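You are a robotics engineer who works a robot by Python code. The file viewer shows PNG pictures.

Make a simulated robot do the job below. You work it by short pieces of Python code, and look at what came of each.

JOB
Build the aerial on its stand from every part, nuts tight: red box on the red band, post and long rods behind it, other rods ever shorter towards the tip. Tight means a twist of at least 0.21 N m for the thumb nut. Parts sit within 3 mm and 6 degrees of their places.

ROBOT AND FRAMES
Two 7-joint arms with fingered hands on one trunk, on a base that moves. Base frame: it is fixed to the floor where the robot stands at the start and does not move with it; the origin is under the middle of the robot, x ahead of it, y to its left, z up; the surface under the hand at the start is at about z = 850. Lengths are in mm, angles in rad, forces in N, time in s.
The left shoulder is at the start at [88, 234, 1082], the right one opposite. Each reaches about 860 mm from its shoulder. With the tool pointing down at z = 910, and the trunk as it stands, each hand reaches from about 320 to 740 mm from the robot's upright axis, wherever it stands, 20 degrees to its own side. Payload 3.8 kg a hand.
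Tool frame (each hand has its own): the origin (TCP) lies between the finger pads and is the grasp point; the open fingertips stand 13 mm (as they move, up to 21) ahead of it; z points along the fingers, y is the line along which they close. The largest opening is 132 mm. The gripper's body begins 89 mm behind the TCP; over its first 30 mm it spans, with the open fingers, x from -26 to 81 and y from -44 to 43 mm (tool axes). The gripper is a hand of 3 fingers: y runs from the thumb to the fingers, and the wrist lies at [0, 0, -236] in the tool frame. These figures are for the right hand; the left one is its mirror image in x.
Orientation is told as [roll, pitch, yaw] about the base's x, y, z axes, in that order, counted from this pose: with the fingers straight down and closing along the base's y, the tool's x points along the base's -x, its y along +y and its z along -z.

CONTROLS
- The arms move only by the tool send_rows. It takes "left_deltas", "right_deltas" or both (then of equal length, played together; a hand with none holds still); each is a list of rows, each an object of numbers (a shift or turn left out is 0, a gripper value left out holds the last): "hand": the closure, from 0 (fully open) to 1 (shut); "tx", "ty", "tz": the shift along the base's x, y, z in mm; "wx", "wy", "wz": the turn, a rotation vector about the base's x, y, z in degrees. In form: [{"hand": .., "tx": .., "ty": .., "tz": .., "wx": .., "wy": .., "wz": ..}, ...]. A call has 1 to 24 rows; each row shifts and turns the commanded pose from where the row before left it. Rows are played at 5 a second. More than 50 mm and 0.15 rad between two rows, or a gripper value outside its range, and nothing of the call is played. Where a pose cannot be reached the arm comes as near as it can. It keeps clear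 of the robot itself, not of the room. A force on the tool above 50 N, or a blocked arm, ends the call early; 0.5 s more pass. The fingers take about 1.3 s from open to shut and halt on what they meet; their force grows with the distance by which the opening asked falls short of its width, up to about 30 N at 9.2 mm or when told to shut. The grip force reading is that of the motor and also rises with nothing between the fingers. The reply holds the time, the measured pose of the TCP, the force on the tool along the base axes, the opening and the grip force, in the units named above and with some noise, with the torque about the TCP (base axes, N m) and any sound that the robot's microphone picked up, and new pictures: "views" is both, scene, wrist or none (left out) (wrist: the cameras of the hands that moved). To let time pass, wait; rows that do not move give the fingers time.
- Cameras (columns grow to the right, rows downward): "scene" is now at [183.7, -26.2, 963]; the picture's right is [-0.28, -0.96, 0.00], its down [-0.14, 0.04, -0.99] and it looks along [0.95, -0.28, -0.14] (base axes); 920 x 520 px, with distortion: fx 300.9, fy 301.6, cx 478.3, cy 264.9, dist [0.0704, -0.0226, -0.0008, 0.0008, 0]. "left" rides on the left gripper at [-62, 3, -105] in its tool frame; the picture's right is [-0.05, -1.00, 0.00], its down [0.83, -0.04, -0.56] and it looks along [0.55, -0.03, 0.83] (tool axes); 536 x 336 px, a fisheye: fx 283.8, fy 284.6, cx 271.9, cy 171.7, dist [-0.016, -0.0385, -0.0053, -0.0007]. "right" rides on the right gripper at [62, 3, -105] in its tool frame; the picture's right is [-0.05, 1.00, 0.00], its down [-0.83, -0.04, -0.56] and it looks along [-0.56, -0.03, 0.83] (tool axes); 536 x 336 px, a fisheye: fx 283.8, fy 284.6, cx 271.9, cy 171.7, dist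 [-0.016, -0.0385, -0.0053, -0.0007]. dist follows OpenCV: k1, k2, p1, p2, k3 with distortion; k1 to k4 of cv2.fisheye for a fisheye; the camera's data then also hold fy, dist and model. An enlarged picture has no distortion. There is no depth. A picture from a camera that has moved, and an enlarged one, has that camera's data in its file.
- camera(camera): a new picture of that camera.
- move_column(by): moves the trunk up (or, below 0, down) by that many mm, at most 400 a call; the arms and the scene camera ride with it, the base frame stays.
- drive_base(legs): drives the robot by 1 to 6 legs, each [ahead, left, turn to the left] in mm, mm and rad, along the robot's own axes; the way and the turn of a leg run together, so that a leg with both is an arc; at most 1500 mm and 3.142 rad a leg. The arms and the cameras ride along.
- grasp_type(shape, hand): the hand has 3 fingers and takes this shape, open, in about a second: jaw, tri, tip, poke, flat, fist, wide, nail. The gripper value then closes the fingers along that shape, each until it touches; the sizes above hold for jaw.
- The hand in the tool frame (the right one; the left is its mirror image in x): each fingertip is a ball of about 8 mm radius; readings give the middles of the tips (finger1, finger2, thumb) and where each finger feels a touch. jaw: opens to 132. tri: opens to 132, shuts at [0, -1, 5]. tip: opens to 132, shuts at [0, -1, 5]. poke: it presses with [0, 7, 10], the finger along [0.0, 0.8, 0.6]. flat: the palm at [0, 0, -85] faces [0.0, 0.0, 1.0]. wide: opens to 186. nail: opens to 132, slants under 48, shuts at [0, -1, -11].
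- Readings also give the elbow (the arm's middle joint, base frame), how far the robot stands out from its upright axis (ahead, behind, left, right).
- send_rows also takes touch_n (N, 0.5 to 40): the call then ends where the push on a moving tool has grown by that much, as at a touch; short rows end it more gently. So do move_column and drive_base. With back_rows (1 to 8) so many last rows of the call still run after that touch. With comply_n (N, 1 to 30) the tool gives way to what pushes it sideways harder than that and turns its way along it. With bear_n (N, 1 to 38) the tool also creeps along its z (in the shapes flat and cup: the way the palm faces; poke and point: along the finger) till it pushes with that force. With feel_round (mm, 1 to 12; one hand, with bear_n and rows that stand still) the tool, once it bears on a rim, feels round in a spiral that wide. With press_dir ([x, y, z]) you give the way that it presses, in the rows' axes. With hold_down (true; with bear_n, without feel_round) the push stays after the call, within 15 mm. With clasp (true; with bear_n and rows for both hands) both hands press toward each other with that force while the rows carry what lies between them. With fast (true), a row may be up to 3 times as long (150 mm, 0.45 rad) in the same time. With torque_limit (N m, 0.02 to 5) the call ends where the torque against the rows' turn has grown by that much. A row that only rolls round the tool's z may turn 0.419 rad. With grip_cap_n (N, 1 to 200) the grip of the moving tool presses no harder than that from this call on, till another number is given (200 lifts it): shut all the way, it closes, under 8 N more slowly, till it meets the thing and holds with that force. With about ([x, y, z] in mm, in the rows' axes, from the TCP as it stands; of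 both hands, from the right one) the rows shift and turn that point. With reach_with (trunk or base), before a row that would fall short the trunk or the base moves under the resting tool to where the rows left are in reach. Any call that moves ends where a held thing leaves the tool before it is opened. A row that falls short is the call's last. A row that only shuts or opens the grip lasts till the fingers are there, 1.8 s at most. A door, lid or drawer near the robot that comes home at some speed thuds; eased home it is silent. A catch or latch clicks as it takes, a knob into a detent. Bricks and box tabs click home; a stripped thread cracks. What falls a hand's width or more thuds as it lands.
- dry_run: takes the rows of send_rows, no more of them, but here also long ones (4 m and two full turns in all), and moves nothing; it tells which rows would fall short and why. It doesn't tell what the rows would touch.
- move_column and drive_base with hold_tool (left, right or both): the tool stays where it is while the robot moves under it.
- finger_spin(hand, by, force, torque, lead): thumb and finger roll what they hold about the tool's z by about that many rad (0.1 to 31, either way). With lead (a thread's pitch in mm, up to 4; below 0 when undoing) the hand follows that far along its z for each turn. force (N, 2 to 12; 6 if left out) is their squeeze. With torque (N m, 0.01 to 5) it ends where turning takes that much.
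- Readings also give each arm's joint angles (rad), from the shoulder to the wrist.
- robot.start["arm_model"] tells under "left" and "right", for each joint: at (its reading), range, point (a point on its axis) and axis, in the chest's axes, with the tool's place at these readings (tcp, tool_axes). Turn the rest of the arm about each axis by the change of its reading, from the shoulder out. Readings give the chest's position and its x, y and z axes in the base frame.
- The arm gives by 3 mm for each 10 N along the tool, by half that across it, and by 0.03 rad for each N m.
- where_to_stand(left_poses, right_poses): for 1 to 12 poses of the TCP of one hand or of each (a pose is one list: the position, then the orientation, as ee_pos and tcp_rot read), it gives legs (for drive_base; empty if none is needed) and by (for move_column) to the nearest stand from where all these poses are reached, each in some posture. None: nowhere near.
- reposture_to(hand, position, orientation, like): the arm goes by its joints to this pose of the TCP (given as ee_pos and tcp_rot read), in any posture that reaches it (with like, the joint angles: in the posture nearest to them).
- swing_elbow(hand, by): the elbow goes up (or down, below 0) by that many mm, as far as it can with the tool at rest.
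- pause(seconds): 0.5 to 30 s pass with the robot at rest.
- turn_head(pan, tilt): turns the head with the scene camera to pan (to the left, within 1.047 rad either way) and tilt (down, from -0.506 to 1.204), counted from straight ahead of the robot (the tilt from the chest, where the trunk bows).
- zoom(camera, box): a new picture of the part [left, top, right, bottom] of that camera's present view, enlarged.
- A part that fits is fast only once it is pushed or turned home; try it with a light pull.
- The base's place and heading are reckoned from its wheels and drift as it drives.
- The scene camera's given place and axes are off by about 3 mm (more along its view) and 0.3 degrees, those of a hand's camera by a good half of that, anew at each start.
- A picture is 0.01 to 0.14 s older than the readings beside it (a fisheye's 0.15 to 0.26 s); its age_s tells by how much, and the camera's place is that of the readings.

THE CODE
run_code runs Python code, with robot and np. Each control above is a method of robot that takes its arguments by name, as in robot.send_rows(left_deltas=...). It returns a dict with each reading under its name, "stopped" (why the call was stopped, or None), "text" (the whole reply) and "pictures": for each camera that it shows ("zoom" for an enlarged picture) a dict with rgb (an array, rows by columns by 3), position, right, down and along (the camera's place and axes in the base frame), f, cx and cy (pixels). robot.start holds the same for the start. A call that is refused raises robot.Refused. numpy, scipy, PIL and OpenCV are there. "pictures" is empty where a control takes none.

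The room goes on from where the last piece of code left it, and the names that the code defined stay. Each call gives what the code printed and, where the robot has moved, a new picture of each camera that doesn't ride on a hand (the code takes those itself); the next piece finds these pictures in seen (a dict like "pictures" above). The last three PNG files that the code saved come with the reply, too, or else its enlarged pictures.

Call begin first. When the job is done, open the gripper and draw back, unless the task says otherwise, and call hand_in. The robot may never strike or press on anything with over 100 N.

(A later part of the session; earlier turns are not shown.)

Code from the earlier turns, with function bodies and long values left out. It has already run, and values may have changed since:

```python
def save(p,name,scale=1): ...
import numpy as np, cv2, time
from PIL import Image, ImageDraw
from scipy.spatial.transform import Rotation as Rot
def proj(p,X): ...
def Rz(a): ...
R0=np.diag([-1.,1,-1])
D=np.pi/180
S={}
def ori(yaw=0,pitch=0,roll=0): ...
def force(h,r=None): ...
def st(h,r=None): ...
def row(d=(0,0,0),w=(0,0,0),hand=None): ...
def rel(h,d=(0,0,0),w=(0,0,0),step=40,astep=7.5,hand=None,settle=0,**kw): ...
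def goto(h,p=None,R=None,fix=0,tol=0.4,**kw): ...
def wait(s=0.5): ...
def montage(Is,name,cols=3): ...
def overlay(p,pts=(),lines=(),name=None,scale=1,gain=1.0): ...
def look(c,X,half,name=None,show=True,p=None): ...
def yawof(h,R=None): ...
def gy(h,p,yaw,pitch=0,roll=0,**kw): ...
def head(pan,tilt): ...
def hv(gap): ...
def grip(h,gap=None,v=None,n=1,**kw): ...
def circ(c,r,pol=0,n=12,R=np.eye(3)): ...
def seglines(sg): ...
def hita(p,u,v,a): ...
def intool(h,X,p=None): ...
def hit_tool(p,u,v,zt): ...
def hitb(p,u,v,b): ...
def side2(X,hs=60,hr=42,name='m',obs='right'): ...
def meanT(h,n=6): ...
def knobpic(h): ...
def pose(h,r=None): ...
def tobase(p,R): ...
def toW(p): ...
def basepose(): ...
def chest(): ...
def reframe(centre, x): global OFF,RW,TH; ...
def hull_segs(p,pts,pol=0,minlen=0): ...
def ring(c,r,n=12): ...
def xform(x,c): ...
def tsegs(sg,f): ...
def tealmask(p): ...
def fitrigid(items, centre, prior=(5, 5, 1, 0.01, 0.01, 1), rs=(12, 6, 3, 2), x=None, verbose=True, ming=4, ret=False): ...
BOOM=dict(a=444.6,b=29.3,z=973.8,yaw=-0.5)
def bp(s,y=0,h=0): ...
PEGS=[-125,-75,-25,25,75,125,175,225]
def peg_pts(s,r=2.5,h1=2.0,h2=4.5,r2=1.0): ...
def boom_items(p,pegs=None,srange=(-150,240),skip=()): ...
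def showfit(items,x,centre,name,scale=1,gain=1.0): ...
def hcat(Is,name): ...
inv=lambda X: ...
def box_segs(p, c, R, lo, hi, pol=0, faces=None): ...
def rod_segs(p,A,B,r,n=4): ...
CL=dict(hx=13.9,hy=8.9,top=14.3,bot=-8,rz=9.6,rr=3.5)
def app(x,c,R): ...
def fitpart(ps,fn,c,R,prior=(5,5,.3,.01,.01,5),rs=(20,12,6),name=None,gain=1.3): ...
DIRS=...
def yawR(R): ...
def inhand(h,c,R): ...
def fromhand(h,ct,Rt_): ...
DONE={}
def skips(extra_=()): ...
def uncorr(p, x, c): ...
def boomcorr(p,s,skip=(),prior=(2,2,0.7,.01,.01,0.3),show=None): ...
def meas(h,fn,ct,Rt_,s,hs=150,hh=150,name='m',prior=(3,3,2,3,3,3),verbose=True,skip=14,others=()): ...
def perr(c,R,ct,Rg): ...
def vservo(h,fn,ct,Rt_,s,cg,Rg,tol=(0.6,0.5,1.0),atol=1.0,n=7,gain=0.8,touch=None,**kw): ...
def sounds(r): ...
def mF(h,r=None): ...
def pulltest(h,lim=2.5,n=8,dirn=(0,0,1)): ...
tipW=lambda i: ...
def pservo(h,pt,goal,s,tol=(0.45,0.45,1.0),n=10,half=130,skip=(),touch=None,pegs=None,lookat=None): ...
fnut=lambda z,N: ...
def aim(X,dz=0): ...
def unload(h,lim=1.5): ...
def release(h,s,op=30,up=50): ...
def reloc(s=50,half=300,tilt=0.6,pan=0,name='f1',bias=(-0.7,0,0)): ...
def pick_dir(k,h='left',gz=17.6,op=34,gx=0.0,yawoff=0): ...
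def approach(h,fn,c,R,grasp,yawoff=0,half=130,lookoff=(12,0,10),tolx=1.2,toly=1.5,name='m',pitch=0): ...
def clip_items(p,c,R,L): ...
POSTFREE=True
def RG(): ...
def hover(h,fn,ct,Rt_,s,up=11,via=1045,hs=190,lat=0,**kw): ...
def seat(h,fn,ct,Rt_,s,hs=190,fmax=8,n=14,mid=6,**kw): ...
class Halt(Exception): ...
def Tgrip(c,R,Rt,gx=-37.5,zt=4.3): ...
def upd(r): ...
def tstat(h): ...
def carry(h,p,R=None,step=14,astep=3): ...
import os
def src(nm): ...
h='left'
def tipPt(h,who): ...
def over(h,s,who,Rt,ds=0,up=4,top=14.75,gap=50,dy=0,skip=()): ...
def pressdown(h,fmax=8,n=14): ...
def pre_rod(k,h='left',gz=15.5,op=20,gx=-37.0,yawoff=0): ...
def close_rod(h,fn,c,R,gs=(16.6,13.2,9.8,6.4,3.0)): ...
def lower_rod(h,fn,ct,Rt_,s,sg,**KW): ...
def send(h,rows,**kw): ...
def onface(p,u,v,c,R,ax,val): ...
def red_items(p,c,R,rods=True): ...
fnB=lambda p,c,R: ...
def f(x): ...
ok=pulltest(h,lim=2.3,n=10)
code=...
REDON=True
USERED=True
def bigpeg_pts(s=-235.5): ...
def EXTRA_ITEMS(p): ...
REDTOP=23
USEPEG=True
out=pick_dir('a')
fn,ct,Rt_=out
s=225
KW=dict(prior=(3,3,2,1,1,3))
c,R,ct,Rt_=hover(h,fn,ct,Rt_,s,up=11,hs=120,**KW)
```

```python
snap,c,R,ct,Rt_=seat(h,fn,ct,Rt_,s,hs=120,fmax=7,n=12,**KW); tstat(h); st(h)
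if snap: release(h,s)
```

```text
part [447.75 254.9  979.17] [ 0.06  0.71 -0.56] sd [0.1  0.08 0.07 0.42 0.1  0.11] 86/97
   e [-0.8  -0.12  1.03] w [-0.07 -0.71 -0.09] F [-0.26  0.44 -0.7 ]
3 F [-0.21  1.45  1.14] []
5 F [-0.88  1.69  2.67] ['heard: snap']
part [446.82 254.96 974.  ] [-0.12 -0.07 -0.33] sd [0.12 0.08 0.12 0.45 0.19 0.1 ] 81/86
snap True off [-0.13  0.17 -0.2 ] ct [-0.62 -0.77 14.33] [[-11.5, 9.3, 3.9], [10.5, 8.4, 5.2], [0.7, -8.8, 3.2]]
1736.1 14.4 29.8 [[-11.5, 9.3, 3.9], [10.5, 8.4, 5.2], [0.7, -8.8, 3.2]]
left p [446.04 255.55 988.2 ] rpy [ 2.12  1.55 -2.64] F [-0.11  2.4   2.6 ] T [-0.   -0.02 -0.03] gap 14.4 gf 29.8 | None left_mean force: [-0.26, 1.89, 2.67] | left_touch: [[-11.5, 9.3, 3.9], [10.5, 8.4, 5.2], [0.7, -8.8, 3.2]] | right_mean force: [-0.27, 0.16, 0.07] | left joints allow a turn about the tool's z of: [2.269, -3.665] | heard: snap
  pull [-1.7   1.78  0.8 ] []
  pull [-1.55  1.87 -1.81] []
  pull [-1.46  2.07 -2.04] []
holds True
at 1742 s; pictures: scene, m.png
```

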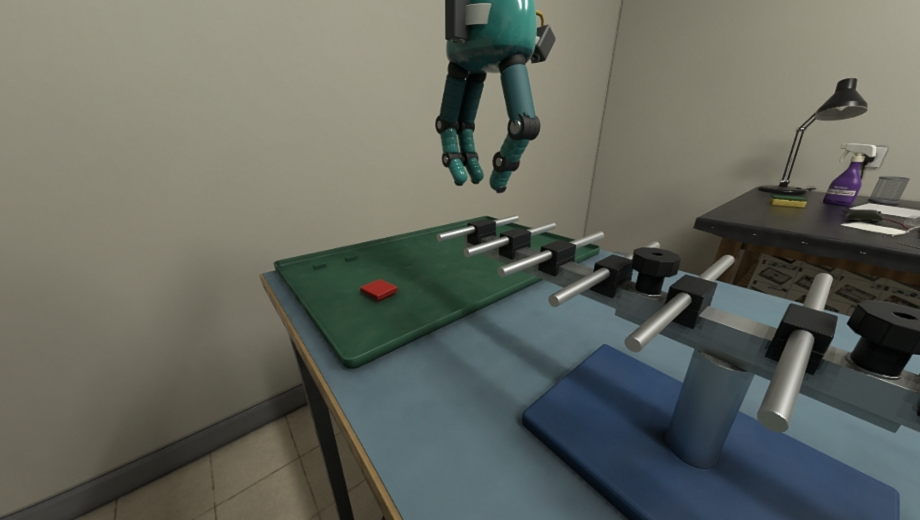

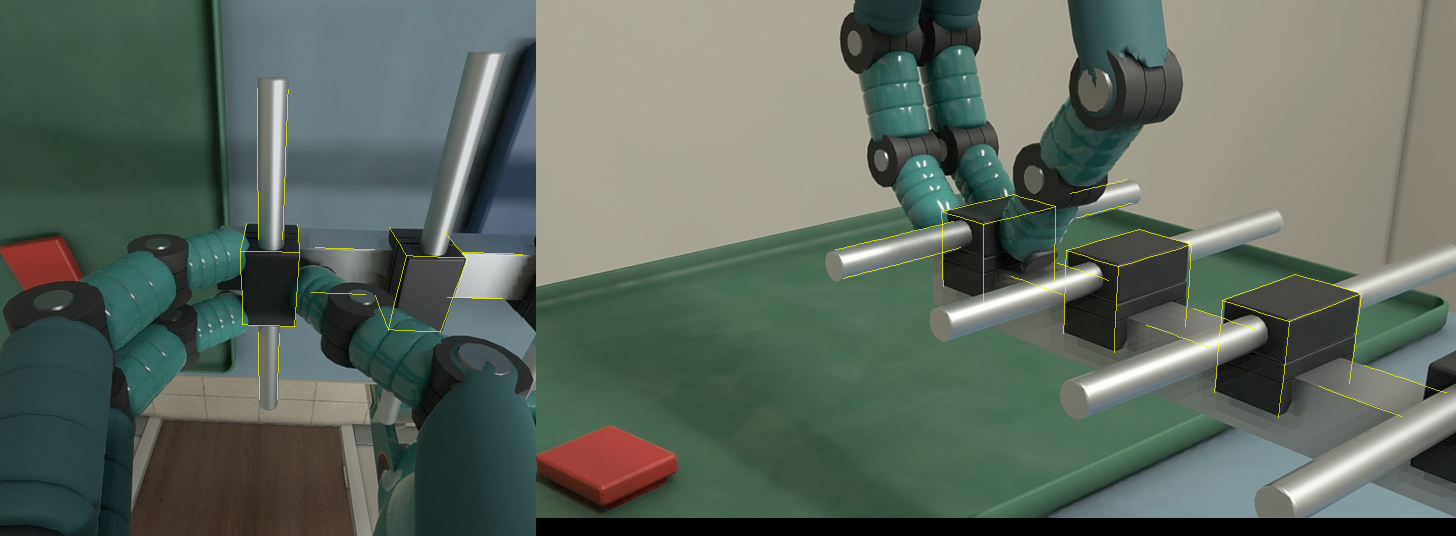

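```python
LX=np.array([388,418,862.])
grip(h,60); gy(h,[430,380,1050],50); gy(h,[392,395,950],100); wait(0.7); PL=[look(h,LX,75)]
gy(h,[385,450,925],100); wait(0.7); PL.append(look(h,LX,75))
gy(h,[440,418,935],30); wait(0.7); PL.append(look(h,LX,70))
aim(LX); PL.append(look('scene',LX,45))
montage([overlay(p,gain=1.3) for p in PL[:3]],'v'); overlay(PL[3],gain=1.3,name='w')
```

```text
at 1753 s; pictures: scene, v.png, w.png
```

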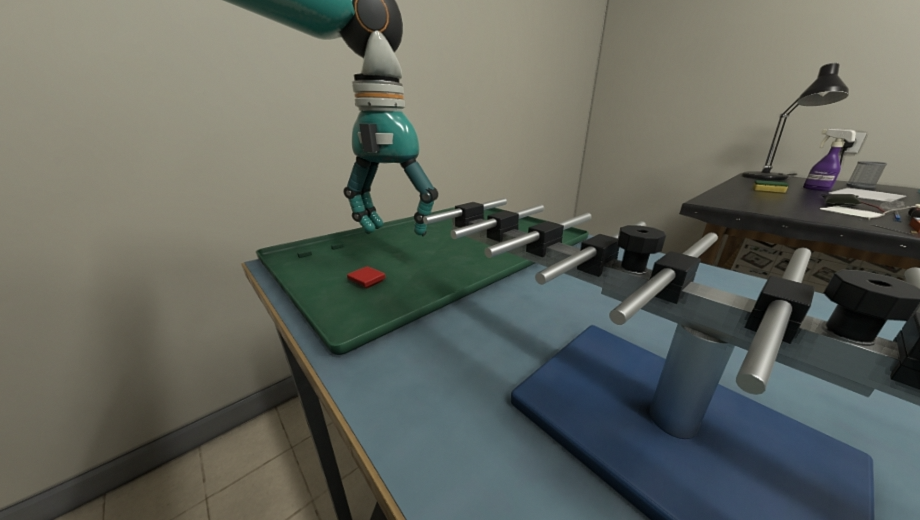

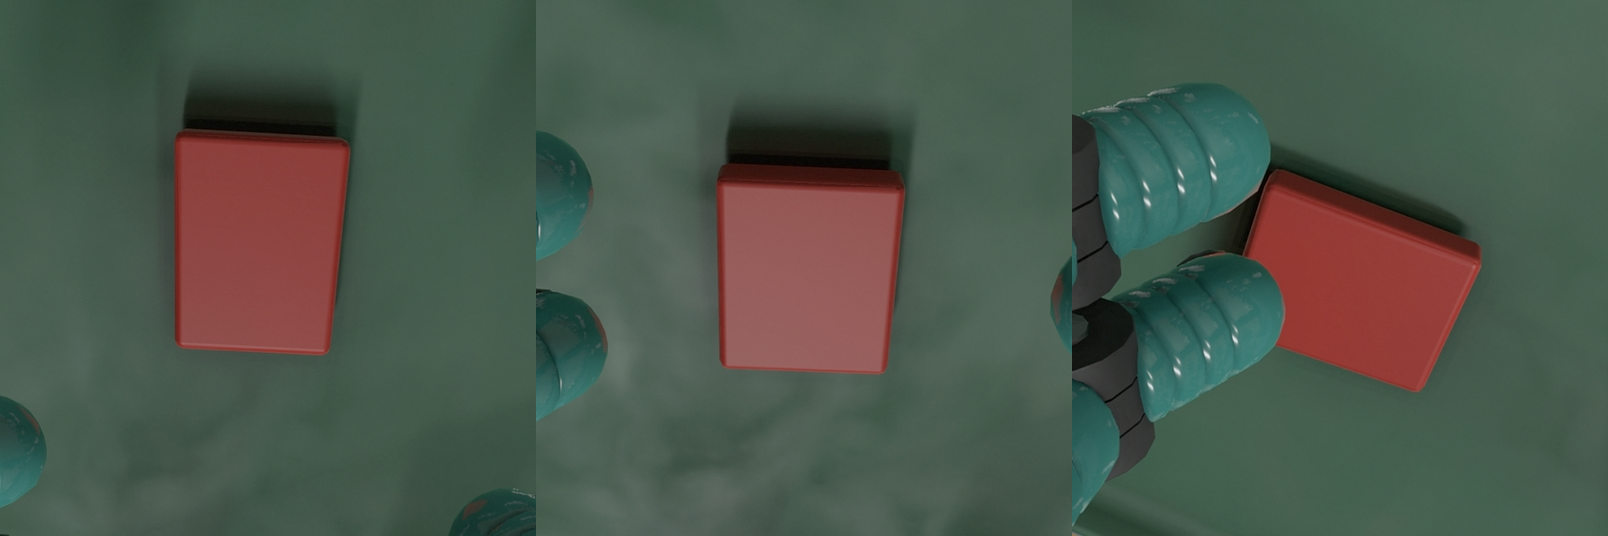

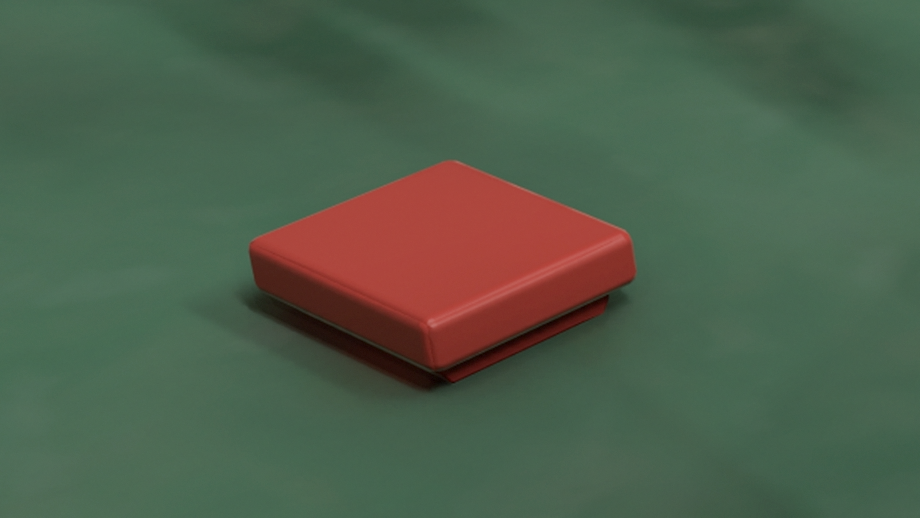

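```python
code='''
LT=7.0
def lid_items(p,c,R):
    c=np.array(c,float)
    return [(p,[(a,b,cc,1) for a,b,cc,k in box_segs(p,c,R,(-21.9,-17.9,0.2),(21.9,17.9,LT-0.3),pol=1) if k],10,(1.5,-1.5,0))]
'''
open('/workdir/lib37.py','w').write(code); exec(code)
for ps in ([PL[0]],[PL[1]],[PL[2]],[PL[3]],PL):
    c,R=fitpart(ps,lid_items,[388,418,858.5],Rz(100*D),prior=(5,5,1.5 if len(ps)>1 else 0.05,.05,.05,5),rs=(30,20,12,6))
montage([overlay(q,lines=[l for it in lid_items(q,c,R) for l in seglines(it[1])],gain=1.3) for q in PL],'v',cols=2)
c_,R_=fitpart([PL[3]],lid_items,c,R,prior=(5,5,0.05,.05,.05,5),rs=(12,6))
for nm,uv in dict(top=(430,321),bot=(437,371),plug=(449,383),plugR=(607,311),plugRt=(609,296)).items(): print(nm,onface(PL[3],*uv,c_,R_,0,-22),onface(PL[3],*uv,c_,R_,0,-18.5))
```

```text
part [386.46 416.58 858.51] [  0.    -0.   100.14] sd [0.04 0.05 0.05 0.05 0.05 0.21] 45/50
part [387.87 418.76 858.51] [ 0.    0.01 99.9 ] sd [0.04 0.08 0.05 0.05 0.05 0.17] 34/56
part [384.87 417.98 858.51] [  0.01   0.01 100.28] sd [0.07 0.07 0.05 0.05 0.05 0.26] 37/48
part [386.51 419.4  858.49] [-0.01 -0.   96.81] sd [0.07 0.15 0.05 0.05 0.05 0.17] 27/34
part [386.17 418.06 859.06] [ 0.02 -0.04 99.98] sd [0.04 0.04 0.05 0.05 0.05 0.12] 79/95
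part [386.5  418.12 859.06] [ 0.02 -0.06 98.75] sd [0.06 0.14 0.05 0.05 0.05 0.24] 26/37
top [-22.    16.63   7.43] [-18.5   14.64   5.42]
bot [-22.    16.91  -0.36] [-18.5   14.93  -2.45]
plug [-22.    15.45  -2.93] [-18.5   13.45  -5.05]
plugR [-22.   -11.06  -2.79] [-18.5  -13.32  -4.91]
plugRt [-22.   -11.75  -0.61] [-18.5  -14.03  -2.7 ]
at 1753 s; pictures: v.png
```

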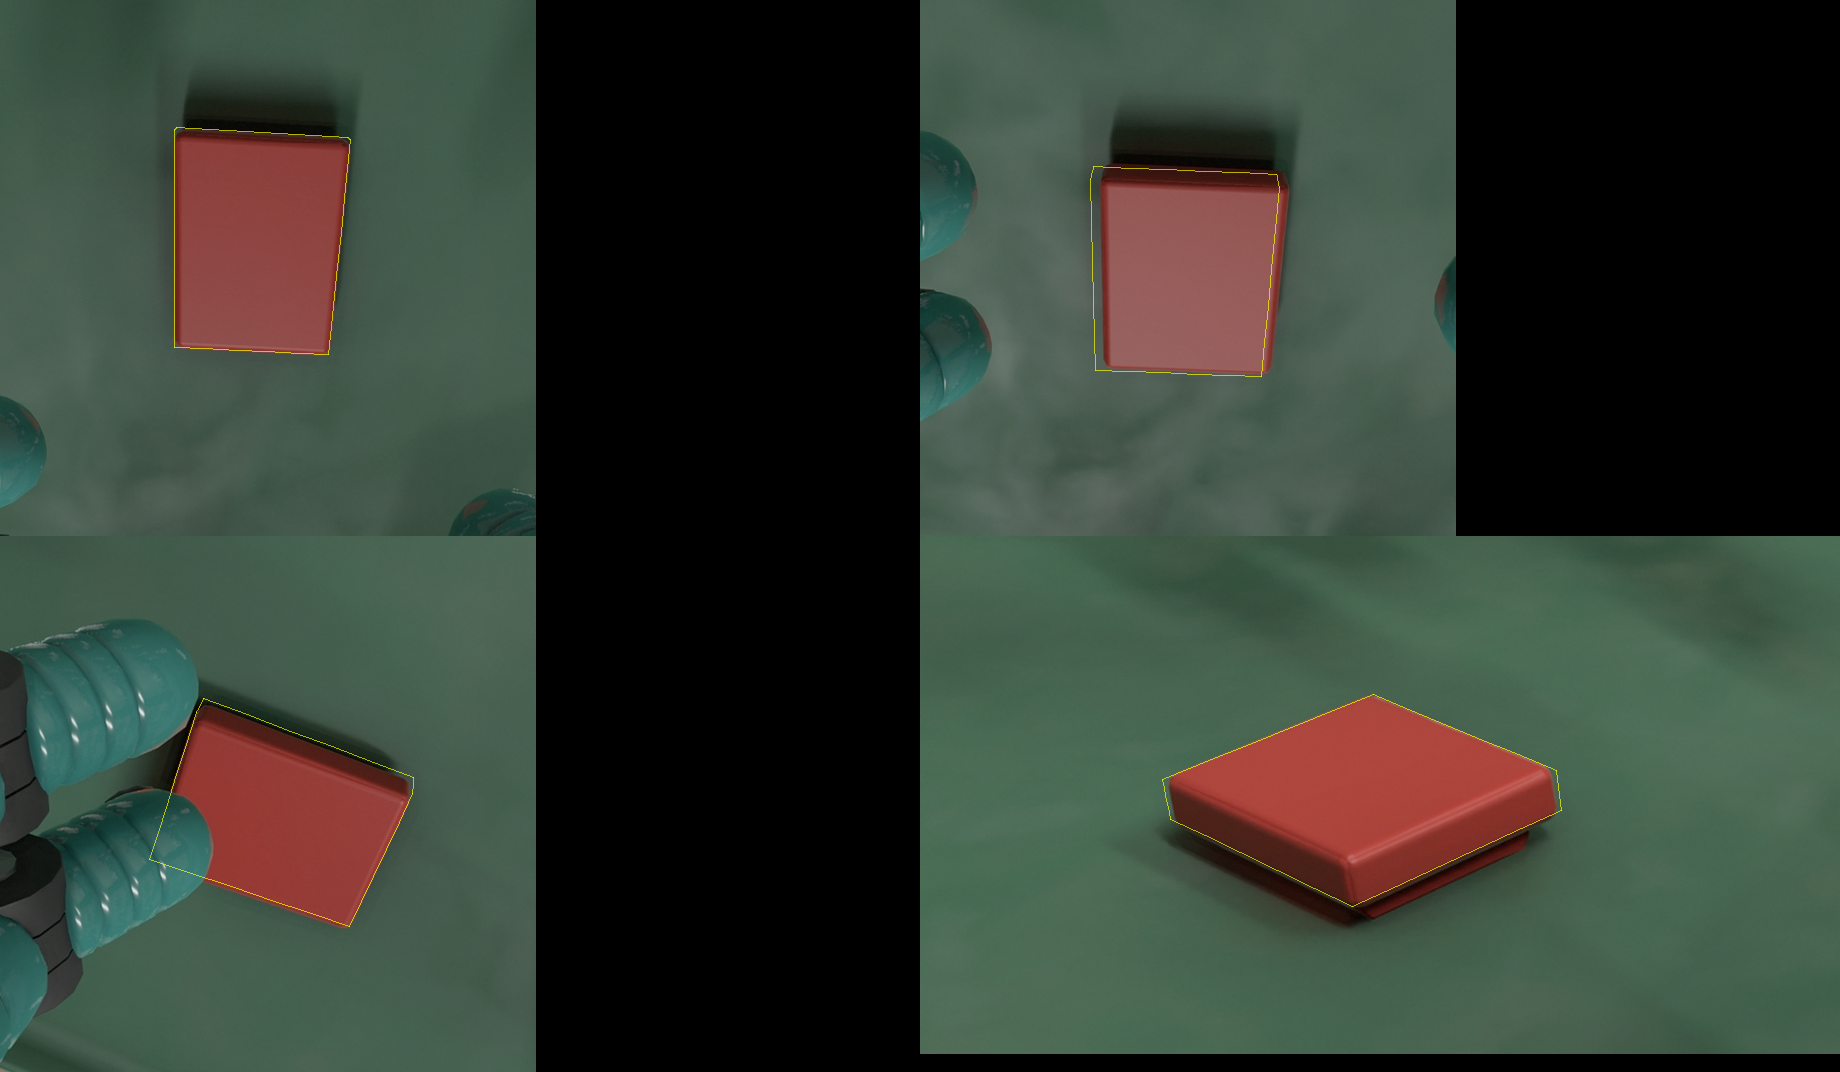

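```python
fn=lid_items; c=np.array([386.3,418,858.8]); R=Rz(100*D)
grip(h,46,grip_cap_n=200); gy(h,c+[0,0,70],100); gy(h,c+[0,0,40],100,step=15); wait(0.7)
z=look(h,c,110); c,R=fitpart([z],fn,c,R,prior=(5,5,.05,.01,.01,5),rs=(20,12,6),name='a0')
out=approach(h,fn,c,R,(0,0,11.5),name='a1',lookoff=(0,0,5),half=110,tolx=1.5,toly=1.2); st(h)
for i in range(6):
    r=send(h,[row((0,0,-0.7)),row(),row(),row()]); F=mF(h); print(pose(h)[0],F,S.get(h+'_touch'))
    if F[2]>0.9 or S.get(h+'_touch') or pose(h)[0][2]<867.3: break
hcat([Image.open(n+'.png') for n in('a0','a1')],'pick'); [os.remove(n+'.png') for n in('a0','a1')]
save(look('scene',c+[0,0,5],45),'w.png')
```

```text
part [387.72 417.18 858.79] [-0.   -0.   99.84] sd [0.06 0.09 0.05 0.01 0.01 0.24] 30/56
part [386.92 418.33 858.79] [-0.   -0.   99.85] sd [0.05 0.09 0.03 0.01 0.01 0.19] 46/50
 err [ 1.36 -0.99 -0.21] -0.13
left p [386.17 416.82 870.5 ] rpy [-0.06 -0.06 99.98] F [-0.3   0.85 -0.4 ] T [ 0.02 -0.02  0.  ] gap 46.1 gf 0.1 | None left_mean force: [-0.07, -0.28, -0.04] | right_mean force: [-0.11, 0.3, -0.33]
[386.41 417.65 869.9 ] [ 0.26  0.08 -0.04] None
[387.79 416.44 869.8 ] [-0.32 -0.1  -0.23] None
[388.07 416.86 868.1 ] [-0.09 -0.17  0.84] None
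[386.36 417.2  869.1 ] [ 0.4  -1.27  2.19] [[-11.1, 30.1, 14.6], [13.4, 31.3, 13.7], None]
at 1766 s; pictures: scene, pick.png, w.png
```

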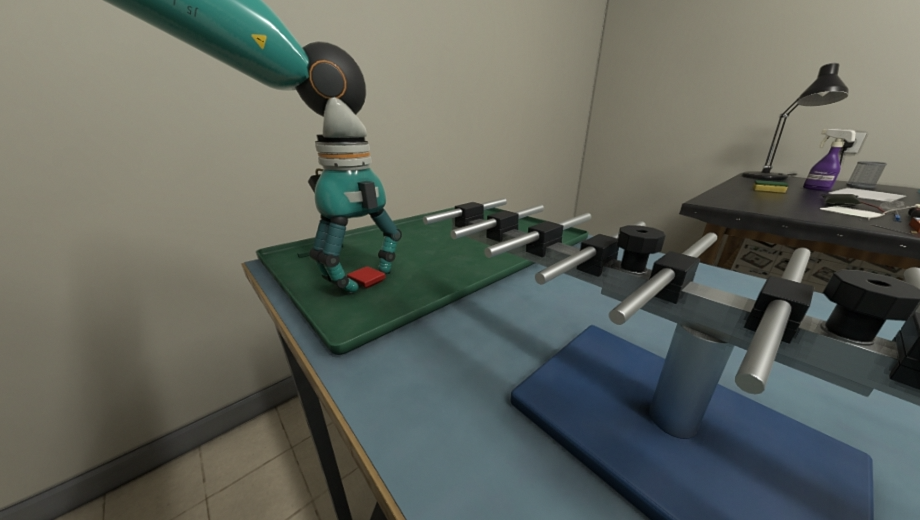

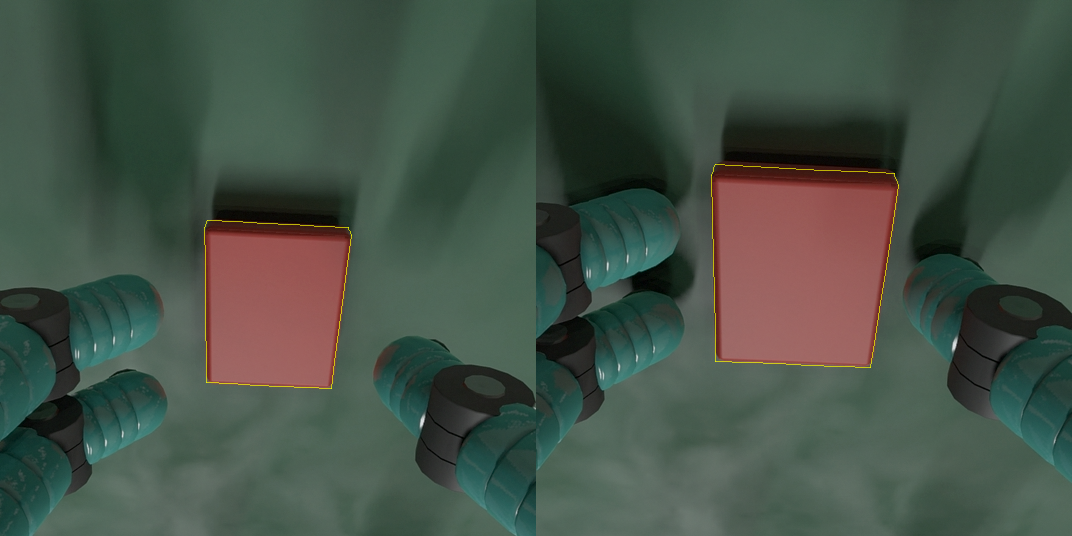

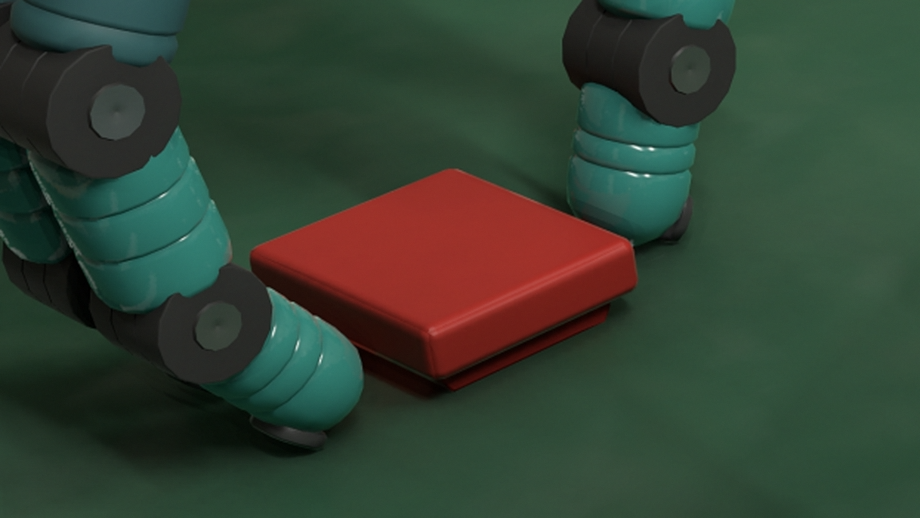

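```python
send(h,[row((0,0,0.8)),row(),row()]); c,R=out; ct,Rt_=inhand(h,c,R); print(ct,mF(h))
for g in (42.6,39.2,35.8,32.4,29.0): grip(h,g,n=2); tstat(h)
rel(h,(0,0,25),step=4); wait(0.7); tstat(h); st(h)
c,R=fromhand(h,ct,Rt_); z=look(h,c,90); z2=look('scene',c+[0,0,3],45)
c,R=fitpart([z,z2],fn,c,R,prior=(3,3,2,2,2,3),rs=(20,12,6),name='v'); ct,Rt_=inhand(h,c,R); print(ct,Rot.from_matrix(Rt_@R0.T).as_euler('xyz',degrees=True))
```

```text
[-0.83 -0.88 10.31] [-0.02 -0.34  0.78]
1767.9 43.0 0.0 None
1768.8 38.9 0.0 [[-10.6, 26.7, 14.8], None, None]
1769.9 36.4 0.1 [None, [11.7, 25.0, 13.6], None]
1771.2 32.3 2.0 [[-11.6, 17.0, 5.6], [12.0, 20.7, 9.3], [-0.2, -18.3, 4.4]]
1772.5 31.7 8.9 [[-11.0, 18.4, 5.2], [11.9, 17.8, 5.5], [-0.1, -18.4, 3.9]]
1775.1 32.0 9.6 [[-10.5, 17.6, 5.3], [12.6, 17.8, 5.6], [0.3, -17.9, 4.3]]
left p [385.88 417.35 892.6 ] rpy [-0.06 -0.06 99.4 ] F [-0.46  0.69 -0.1 ] T [0.04 0.01 0.03] gap 32.0 gf 9.6 | None left_mean force: [-0.33, 0.05, -0.49] | left_touch: [[-10.5, 17.6, 5.3], [12.6, 17.8, 5.6], [0.3, -17.9, 4.3]] | right_mean force: [0.2, 0.31, 0.1]
part [385.32 418.96 883.5 ] [-1.87 -0.65 95.81] sd [0.03 0.06 0.04 0.11 0.25 0.16] 49/58
[-1.67  0.3   9.1 ] [ 1.82 -0.59  3.59]
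at 1775 s; pictures: scene, v.png
```

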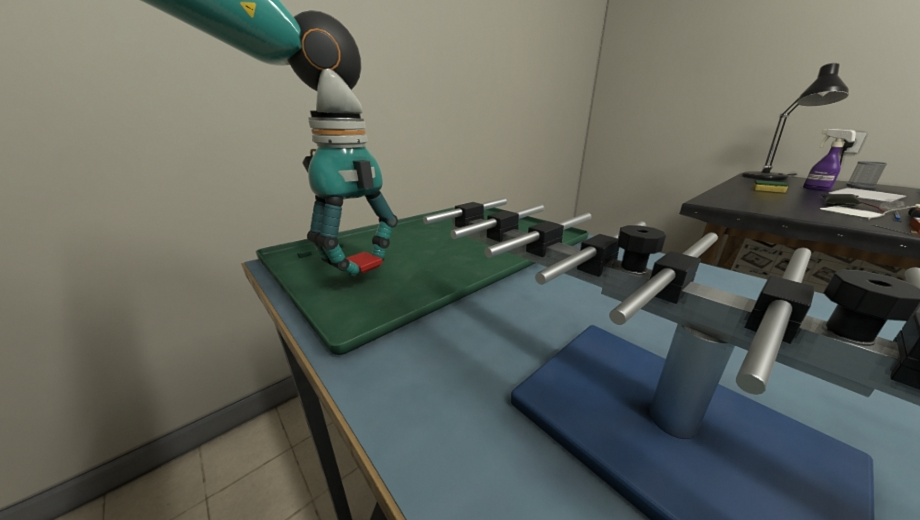

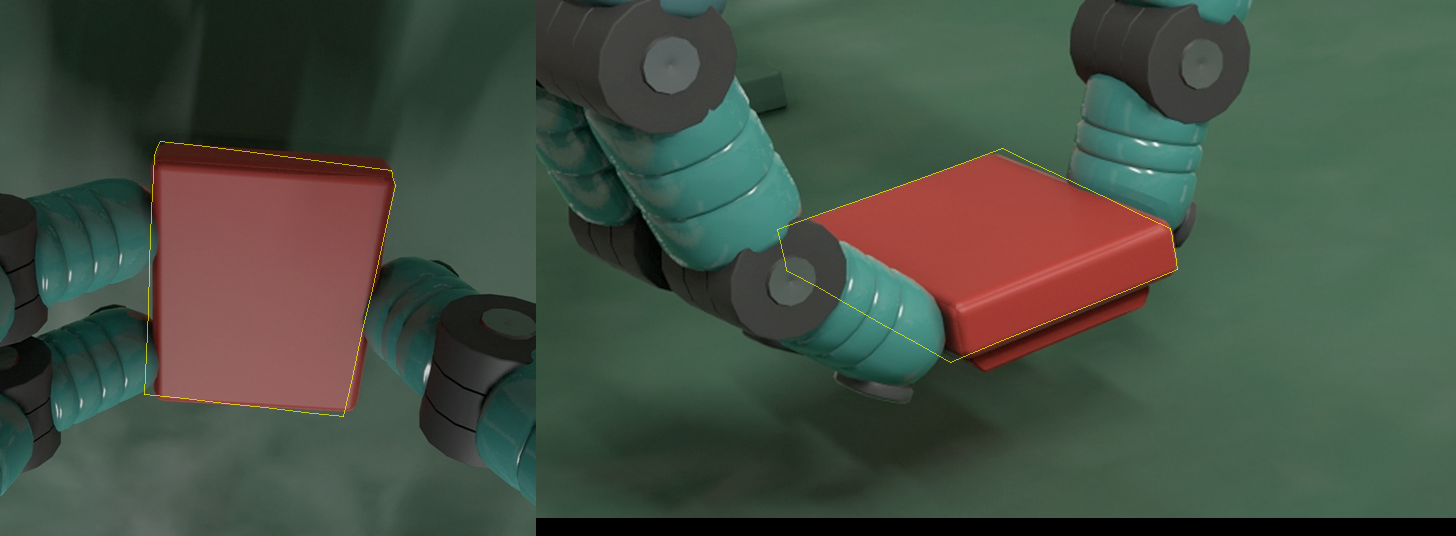

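```python
grip(h,26.5,n=2); tstat(h); wait(0.5)
P,Rt=pose(h); z=look(h,P+[0,0,-5],90); z2=look('scene',P+[0,0,-5],45)
c,R=fitpart([z],fn,P+[0,1,-9.3],Rz(yawof(h)*D),prior=(3,3,2,.3,.3,3),rs=(20,12,6),name='v'); ct,Rt_=inhand(h,c,R); print(ct,Rot.from_matrix(Rt_@R0.T).as_euler('xyz',degrees=True))
c2,R2=fitpart([z2],fn,c,R,prior=(2,2,2,2,2,.1),rs=(20,12,6),name='w')
carry(h,[400,410,1060],step=20); carry(h,[430,300,1060],ori(0),step=20,astep=5)
s=-178; Rg=RG(); Rt=Rg@Rt_.T; T=bp(s,0,23+18)-Rt@ct
carry(h,[T[0],T[1],1060],Rt,step=25); aim(bp(s),0.1); carry(h,T,Rt,step=8); wait(0.5)
USERED=False
p1=look(h,bp(s,0,30),150); p2=look('scene',bp(s,0,25),110); hcat([overlay(p1),overlay(p2)],'m')
```

```text
1776.0 31.4 15.1 [[-11.1, 17.7, 5.2], [12.1, 17.3, 4.8], [0.3, -18.9, 4.1]]
part [385.5  418.84 883.07] [-0.2  -0.09 98.04] sd [0.06 0.07 0.15 0.29 0.26 0.23] 35/41
[-1.53  0.13  9.53] [ 0.14 -0.03  1.36]
part [384.95 419.72 883.13] [-1.39 -1.13 98.04] sd [0.67 1.49 0.67 0.17 0.23 0.1 ] 30/33
1778.8 31.4 15.5 [[-11.4, 17.0, 5.1], [12.1, 18.4, 4.8], [0.2, -18.4, 3.8]]
1783.9 31.4 15.0 [[-11.1, 17.2, 4.3], [11.7, 17.8, 5.8], [-0.4, -17.9, 3.9]]
1788.6 31.4 15.0 [[-9.8, 17.6, 4.6], [11.8, 18.2, 5.2], [-0.6, -18.0, 4.1]]
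1791.7 31.4 14.6 [[-10.7, 18.7, 4.9], [12.0, 18.4, 4.2], [0.5, -18.3, 3.8]]
at 1792 s; pictures: scene, v.png, w.png, m.png
```

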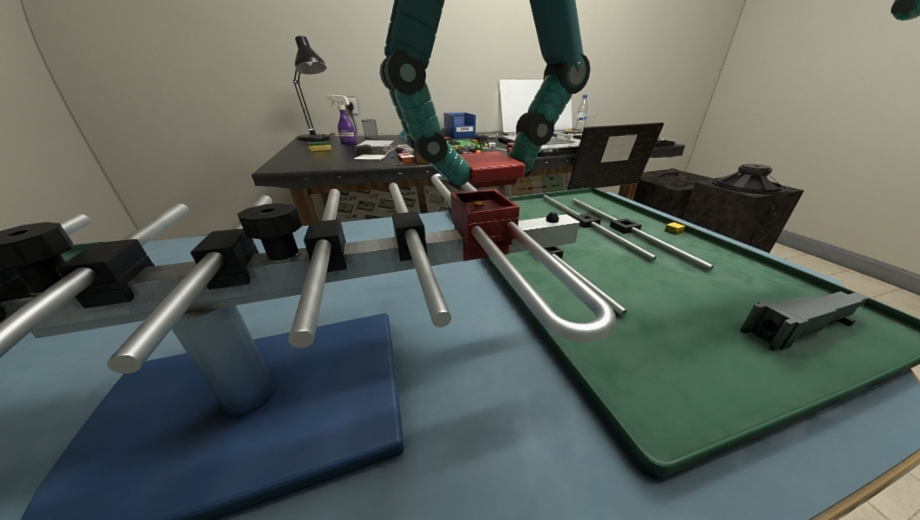

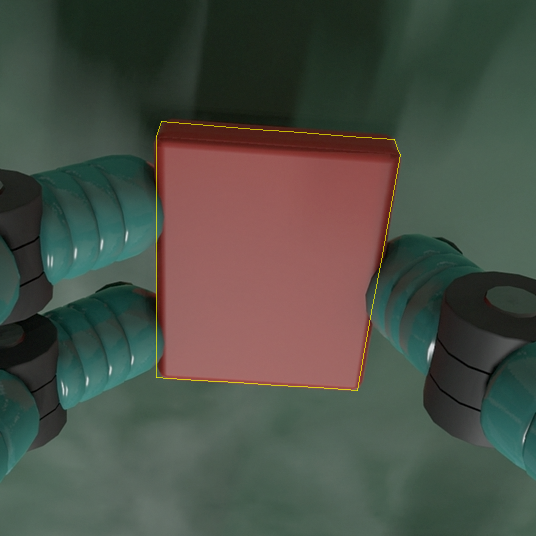

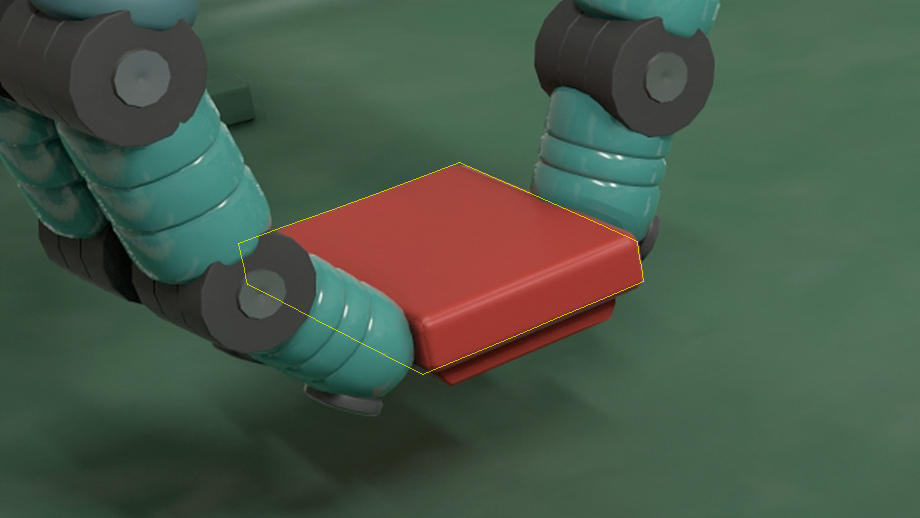

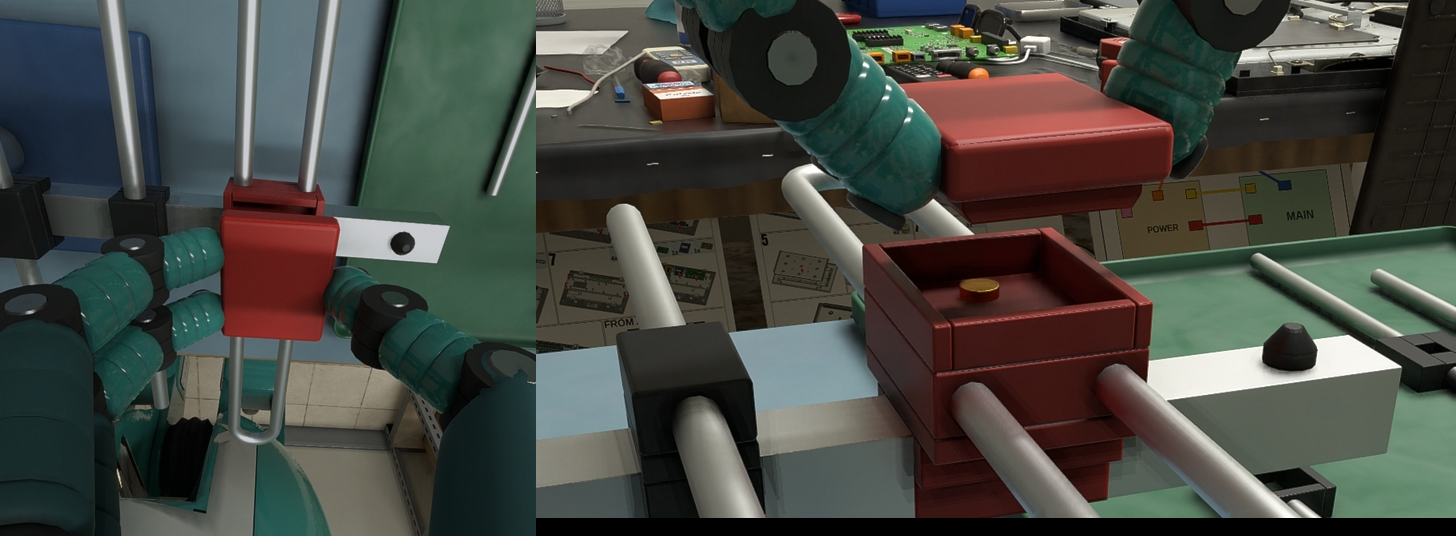

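```python
code='''
_EX0=EXTRA_ITEMS
def EXTRA_ITEMS(p):
    out=_EX0(p)
    if REDON and USELOOP:
        q=proj(p,bp(-178,0,10)); H,W=p['rgb'].shape[:2]
        if -100<q[0]<W+100 and -100<q[1]<H+100:
            Rg=Rz((BOOM['yaw']-0.25)*D); c=bp(-178); rs=[]
            for sg in(1,-1):
                for y in(-12,12): rs+=rod_segs(p,c+Rg@[sg*50,y,10],c+Rg@[sg*100,y,10],3.5,n=3)
            out.append((p,rs,2,(.3,.4,.3)))
    return out
USELOOP=True
def rservo(h,ct,Rt_,s,cg,Rg,tol=(0.5,0.5,1.0),atol=0.8,n=6,half=150,skip=22,touch=2.5,fn=None,hs=110,name='m'):
    for i in range(n):
        p=look(h,cg,half); sh=[]; q,x,sd,ni,nn=boomcorr(p,s,[(s-skip,s+skip)],show=sh,prior=(2,2,0.7,.01,.01,0.5))
        P,Rt=pose(h); Rc=Rz(-x[5]*D); c=bp(s)+Rc@(P+Rt@ct-x[:3]-bp(s)); R=Rc@Rt@Rt_
        e,w=perr(c,R,cg,Rg); print('   e',e,'w',w,'x',x[[0,1,2,5]],ni,nn,'F',force(h))
        if (np.all(abs(e)<np.array(tol)) and np.linalg.norm(w)<atol) or i==n-1: break
        if np.linalg.norm(e)>25 or np.linalg.norm(w)>12: print('too far'); break
        g=0.85 if i<2 else 0.6; w=w*g if np.linalg.norm(w)>0.45 else w*0
        Rw=Rot.from_rotvec(w*D).as_matrix(); dP=e*g+(Rt@ct-Rw@Rt@ct)
        r=rel(h,dP,w,step=2.5,astep=2,settle=2,touch_n=touch)
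        if r.get('stopped'): print('   touch'); break
        wait(0.5)
    if fn is not None:
        p2=look('scene',cg,hs); q2=boomcorr(p2,s,[(s-skip,s+skip)])[0]
        hcat([overlay(q,lines=[l for it in fn(q,c,R)+sh[0][0] for l in seglines(it[1])],gain=1.3),overlay(q2,lines=[l for it in fn(q2,c,R) for l in seglines(it[1])],gain=1.3)],name)
    return c,R
'''
open('/workdir/lib38.py','w').write(code); exec(code)
Rg=Rz((BOOM['yaw']-0.25)*D)
c,R=rservo(h,ct,Rt_,s,bp(s,0,23+8),Rg,fn=fn); tstat(h)
```

```text
e [ 0.48  0.26 -9.05] w [ 0.03  0.08 -0.44] x [ 1.17  0.54  0.61 -0.22] 85 86 F [-1.18  0.64 -0.6 ]
   e [ 0.31  0.75 -2.1 ] w [ 0.03  0.08 -0.42] x [ 0.81  1.28  0.47 -0.2 ] 72 75 F [ 0.22 -0.03  0.4 ]
   e [-0.16  0.29 -0.92] w [-0.03  0.08 -0.54] x [-0.08  1.43  0.55 -0.2 ] 69 74 F [-0.97  1.25 -0.6 ]
1795.4 31.4 15.3 [[-11.6, 17.8, 5.5], [11.6, 18.2, 5.0], [0.0, -18.2, 4.1]]
at 1795 s; pictures: scene, m.png
```

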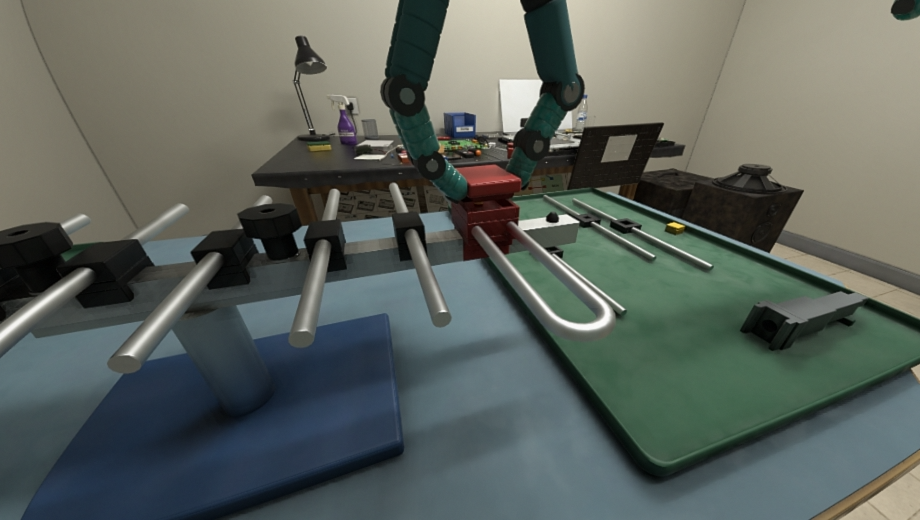

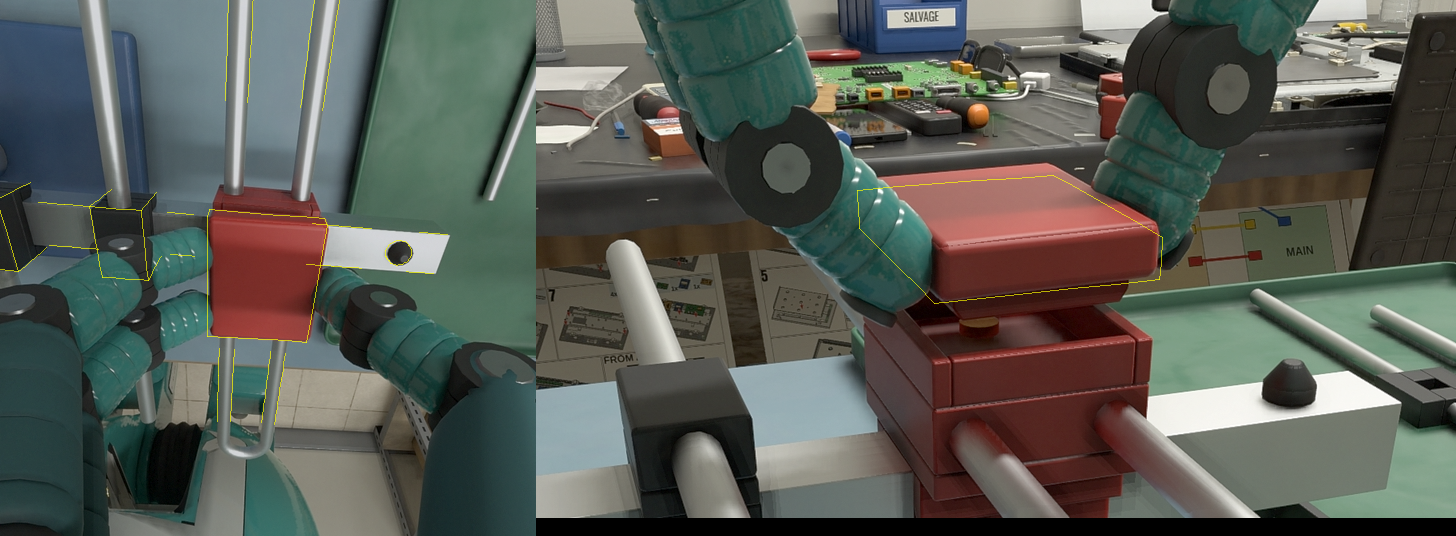

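```python
def lid_top(p,c,R):
    it=lid_items(p,c,R)[0]; sg=[q for q in it[1] if max((R.T@(q[0]-c))[2],(R.T@(q[1]-c))[2])>3]
    return [(p,sg,10,(1.5,-1.5,0))]
KW=dict(prior=(2,2,2,.3,.3,.7),skip=22)
c,R,ct2,Rt2=meas(h,lid_top,ct,Rt_,s,hs=130,**KW); print(c-bp(s,0,23),ct2,ct)
```

```text
boom [-0.02  1.42  0.61 -0.2 ] [0.09 0.06 0.2  0.04] 77/80
  boom [-1.16 -0.03 -0.4   0.03] [0.17 0.06 0.08 0.05] 71/75
part [ 443.98 -148.19 1007.79] [-0.25 -0.52  0.81] sd [0.12 0.07 0.07 0.22 0.19 0.31] 39/43
[ 1.6   0.   10.59] [-3.03  0.41  7.8 ] [-1.53  0.13  9.53]
at 1795 s; pictures: m.png
```

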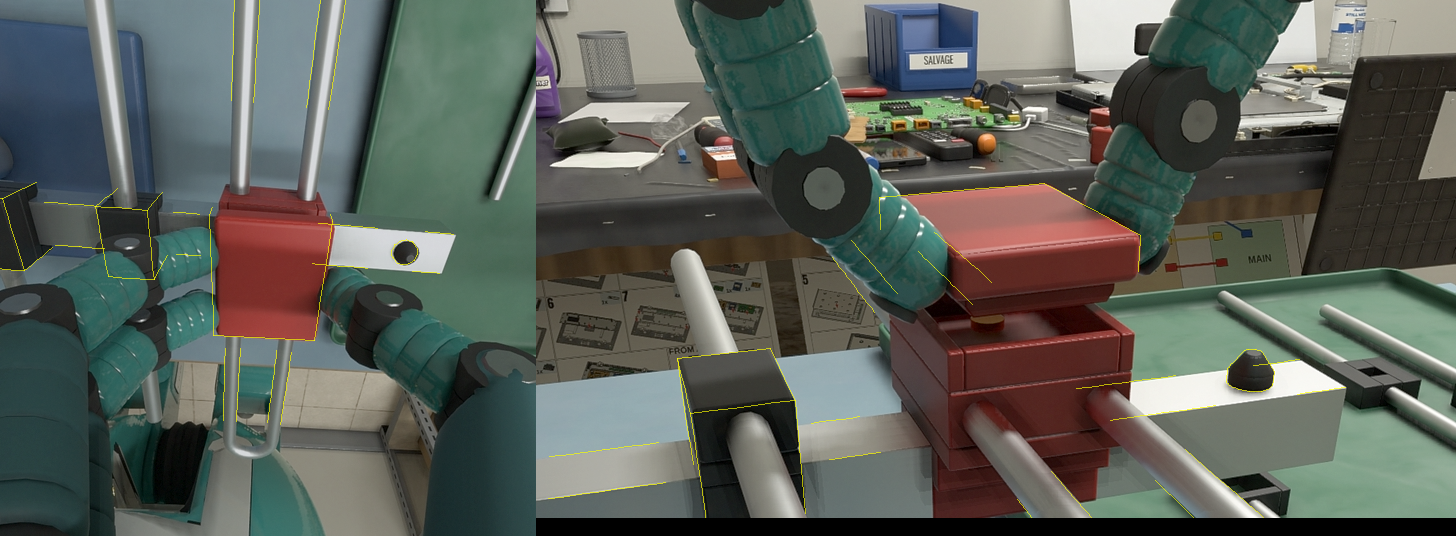

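```python
ct=np.array([-2.8,0.3,8.0]); Rt_=Rot.from_rotvec(0.4*Rot.from_matrix(Rt2@Rt_.T).as_rotvec()).as_matrix()@Rt_
c,R=rservo(h,ct,Rt_,s,bp(s,0,23+6.5),Rg,fn=fn,name='v')
snap=False
for i in range(11):
    r=send(h,[row((0,0,-1)),row(),row(),row()]); F=mF(h); snap=snap or any('snap' in l or 'click' in l for l in sounds(r)); print(i,F,sounds(r),pose(h)[0])
    if F[2]>4.5 or snap: break
c,R,ct2,Rt2=meas(h,lid_top,ct,Rt_,s,hs=110,**KW); print(snap,c-bp(s,0,23),ct2); tstat(h)
```

```text
e [-1.4   0.11 -3.88] w [ 0.08  0.26 -1.09] x [-0.06  1.43  0.62 -0.21] 72 75 F [-0.97  1.25 -0.6 ]
   e [ 0.87 -0.72 -0.43] w [ 0.03 -0.03 -0.29] x [ 1.32  0.89  0.36 -0.26] 73 77 F [ 0.32 -0.31  0.7 ]
   e [-1.57 -0.84  1.47] w [ 0.03 -0.03 -0.29] x [-0.29  0.54  1.36 -0.26] 66 76 F [-0.18 -0.7   0.6 ]
   e [ 1.71 -0.63 -1.36] w [ 0.03  0.08 -0.21] x [ 0.89  0.72  0.34 -0.18] 84 88 F [-0.68  0.71  0.3 ]
   e [-0.23  1.35 -0.14] w [ 0.03  0.08 -0.28] x [ 0.41  0.69  0.66 -0.25] 79 84 F [ 0.38 -0.18  0.6 ]
   e [-1.15 -0.32 -0.26] w [ 0.03 -0.03 -0.33] x [-0.3   0.48  0.63 -0.3 ] 68 77 F [0.75 0.27 0.  ]
0 [-0.1   0.08  0.15] [] [ 440.9  -147.78 1010.2 ]
1 [0.33 1.06 1.26] [] [ 440.24 -147.69 1010.7 ]
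2 [0.1  1.4  0.65] [] [ 440.93 -147.55 1007.8 ]
3 [-0.59  2.37  1.43] [] [ 441.29 -147.96 1007.4 ]
4 [-0.57  2.77  1.91] [] [ 441.55 -148.4  1008.4 ]
5 [-0.07  1.51  3.55] [] [ 440.66 -146.8  1006.4 ]
6 [0.08 1.51 4.35] [] [ 440.63 -146.71 1006.3 ]
7 [0.11 1.47 5.95] [] [ 440.63 -146.71 1006.1 ]
  boom [ 1.6   0.64  0.41 -0.19] [0.1  0.06 0.22 0.04] 72/75
  boom [-0.99 -0.24 -0.41 -0.  ] [0.16 0.05 0.07 0.06] 63/68
part [ 443.13 -147.98  999.08] [-0.2  -0.13 -0.25] sd [0.11 0.06 0.06 0.22 0.17 0.25] 41/48
False [0.75 0.21 1.88] [-4.1  -0.64  6.61]
1809.6 31.5 14.6 [[-11.9, 18.2, 5.2], [11.7, 17.5, 5.6], [-0.8, -17.9, 3.9]]
at 1810 s; pictures: scene, v.png, m.png
```

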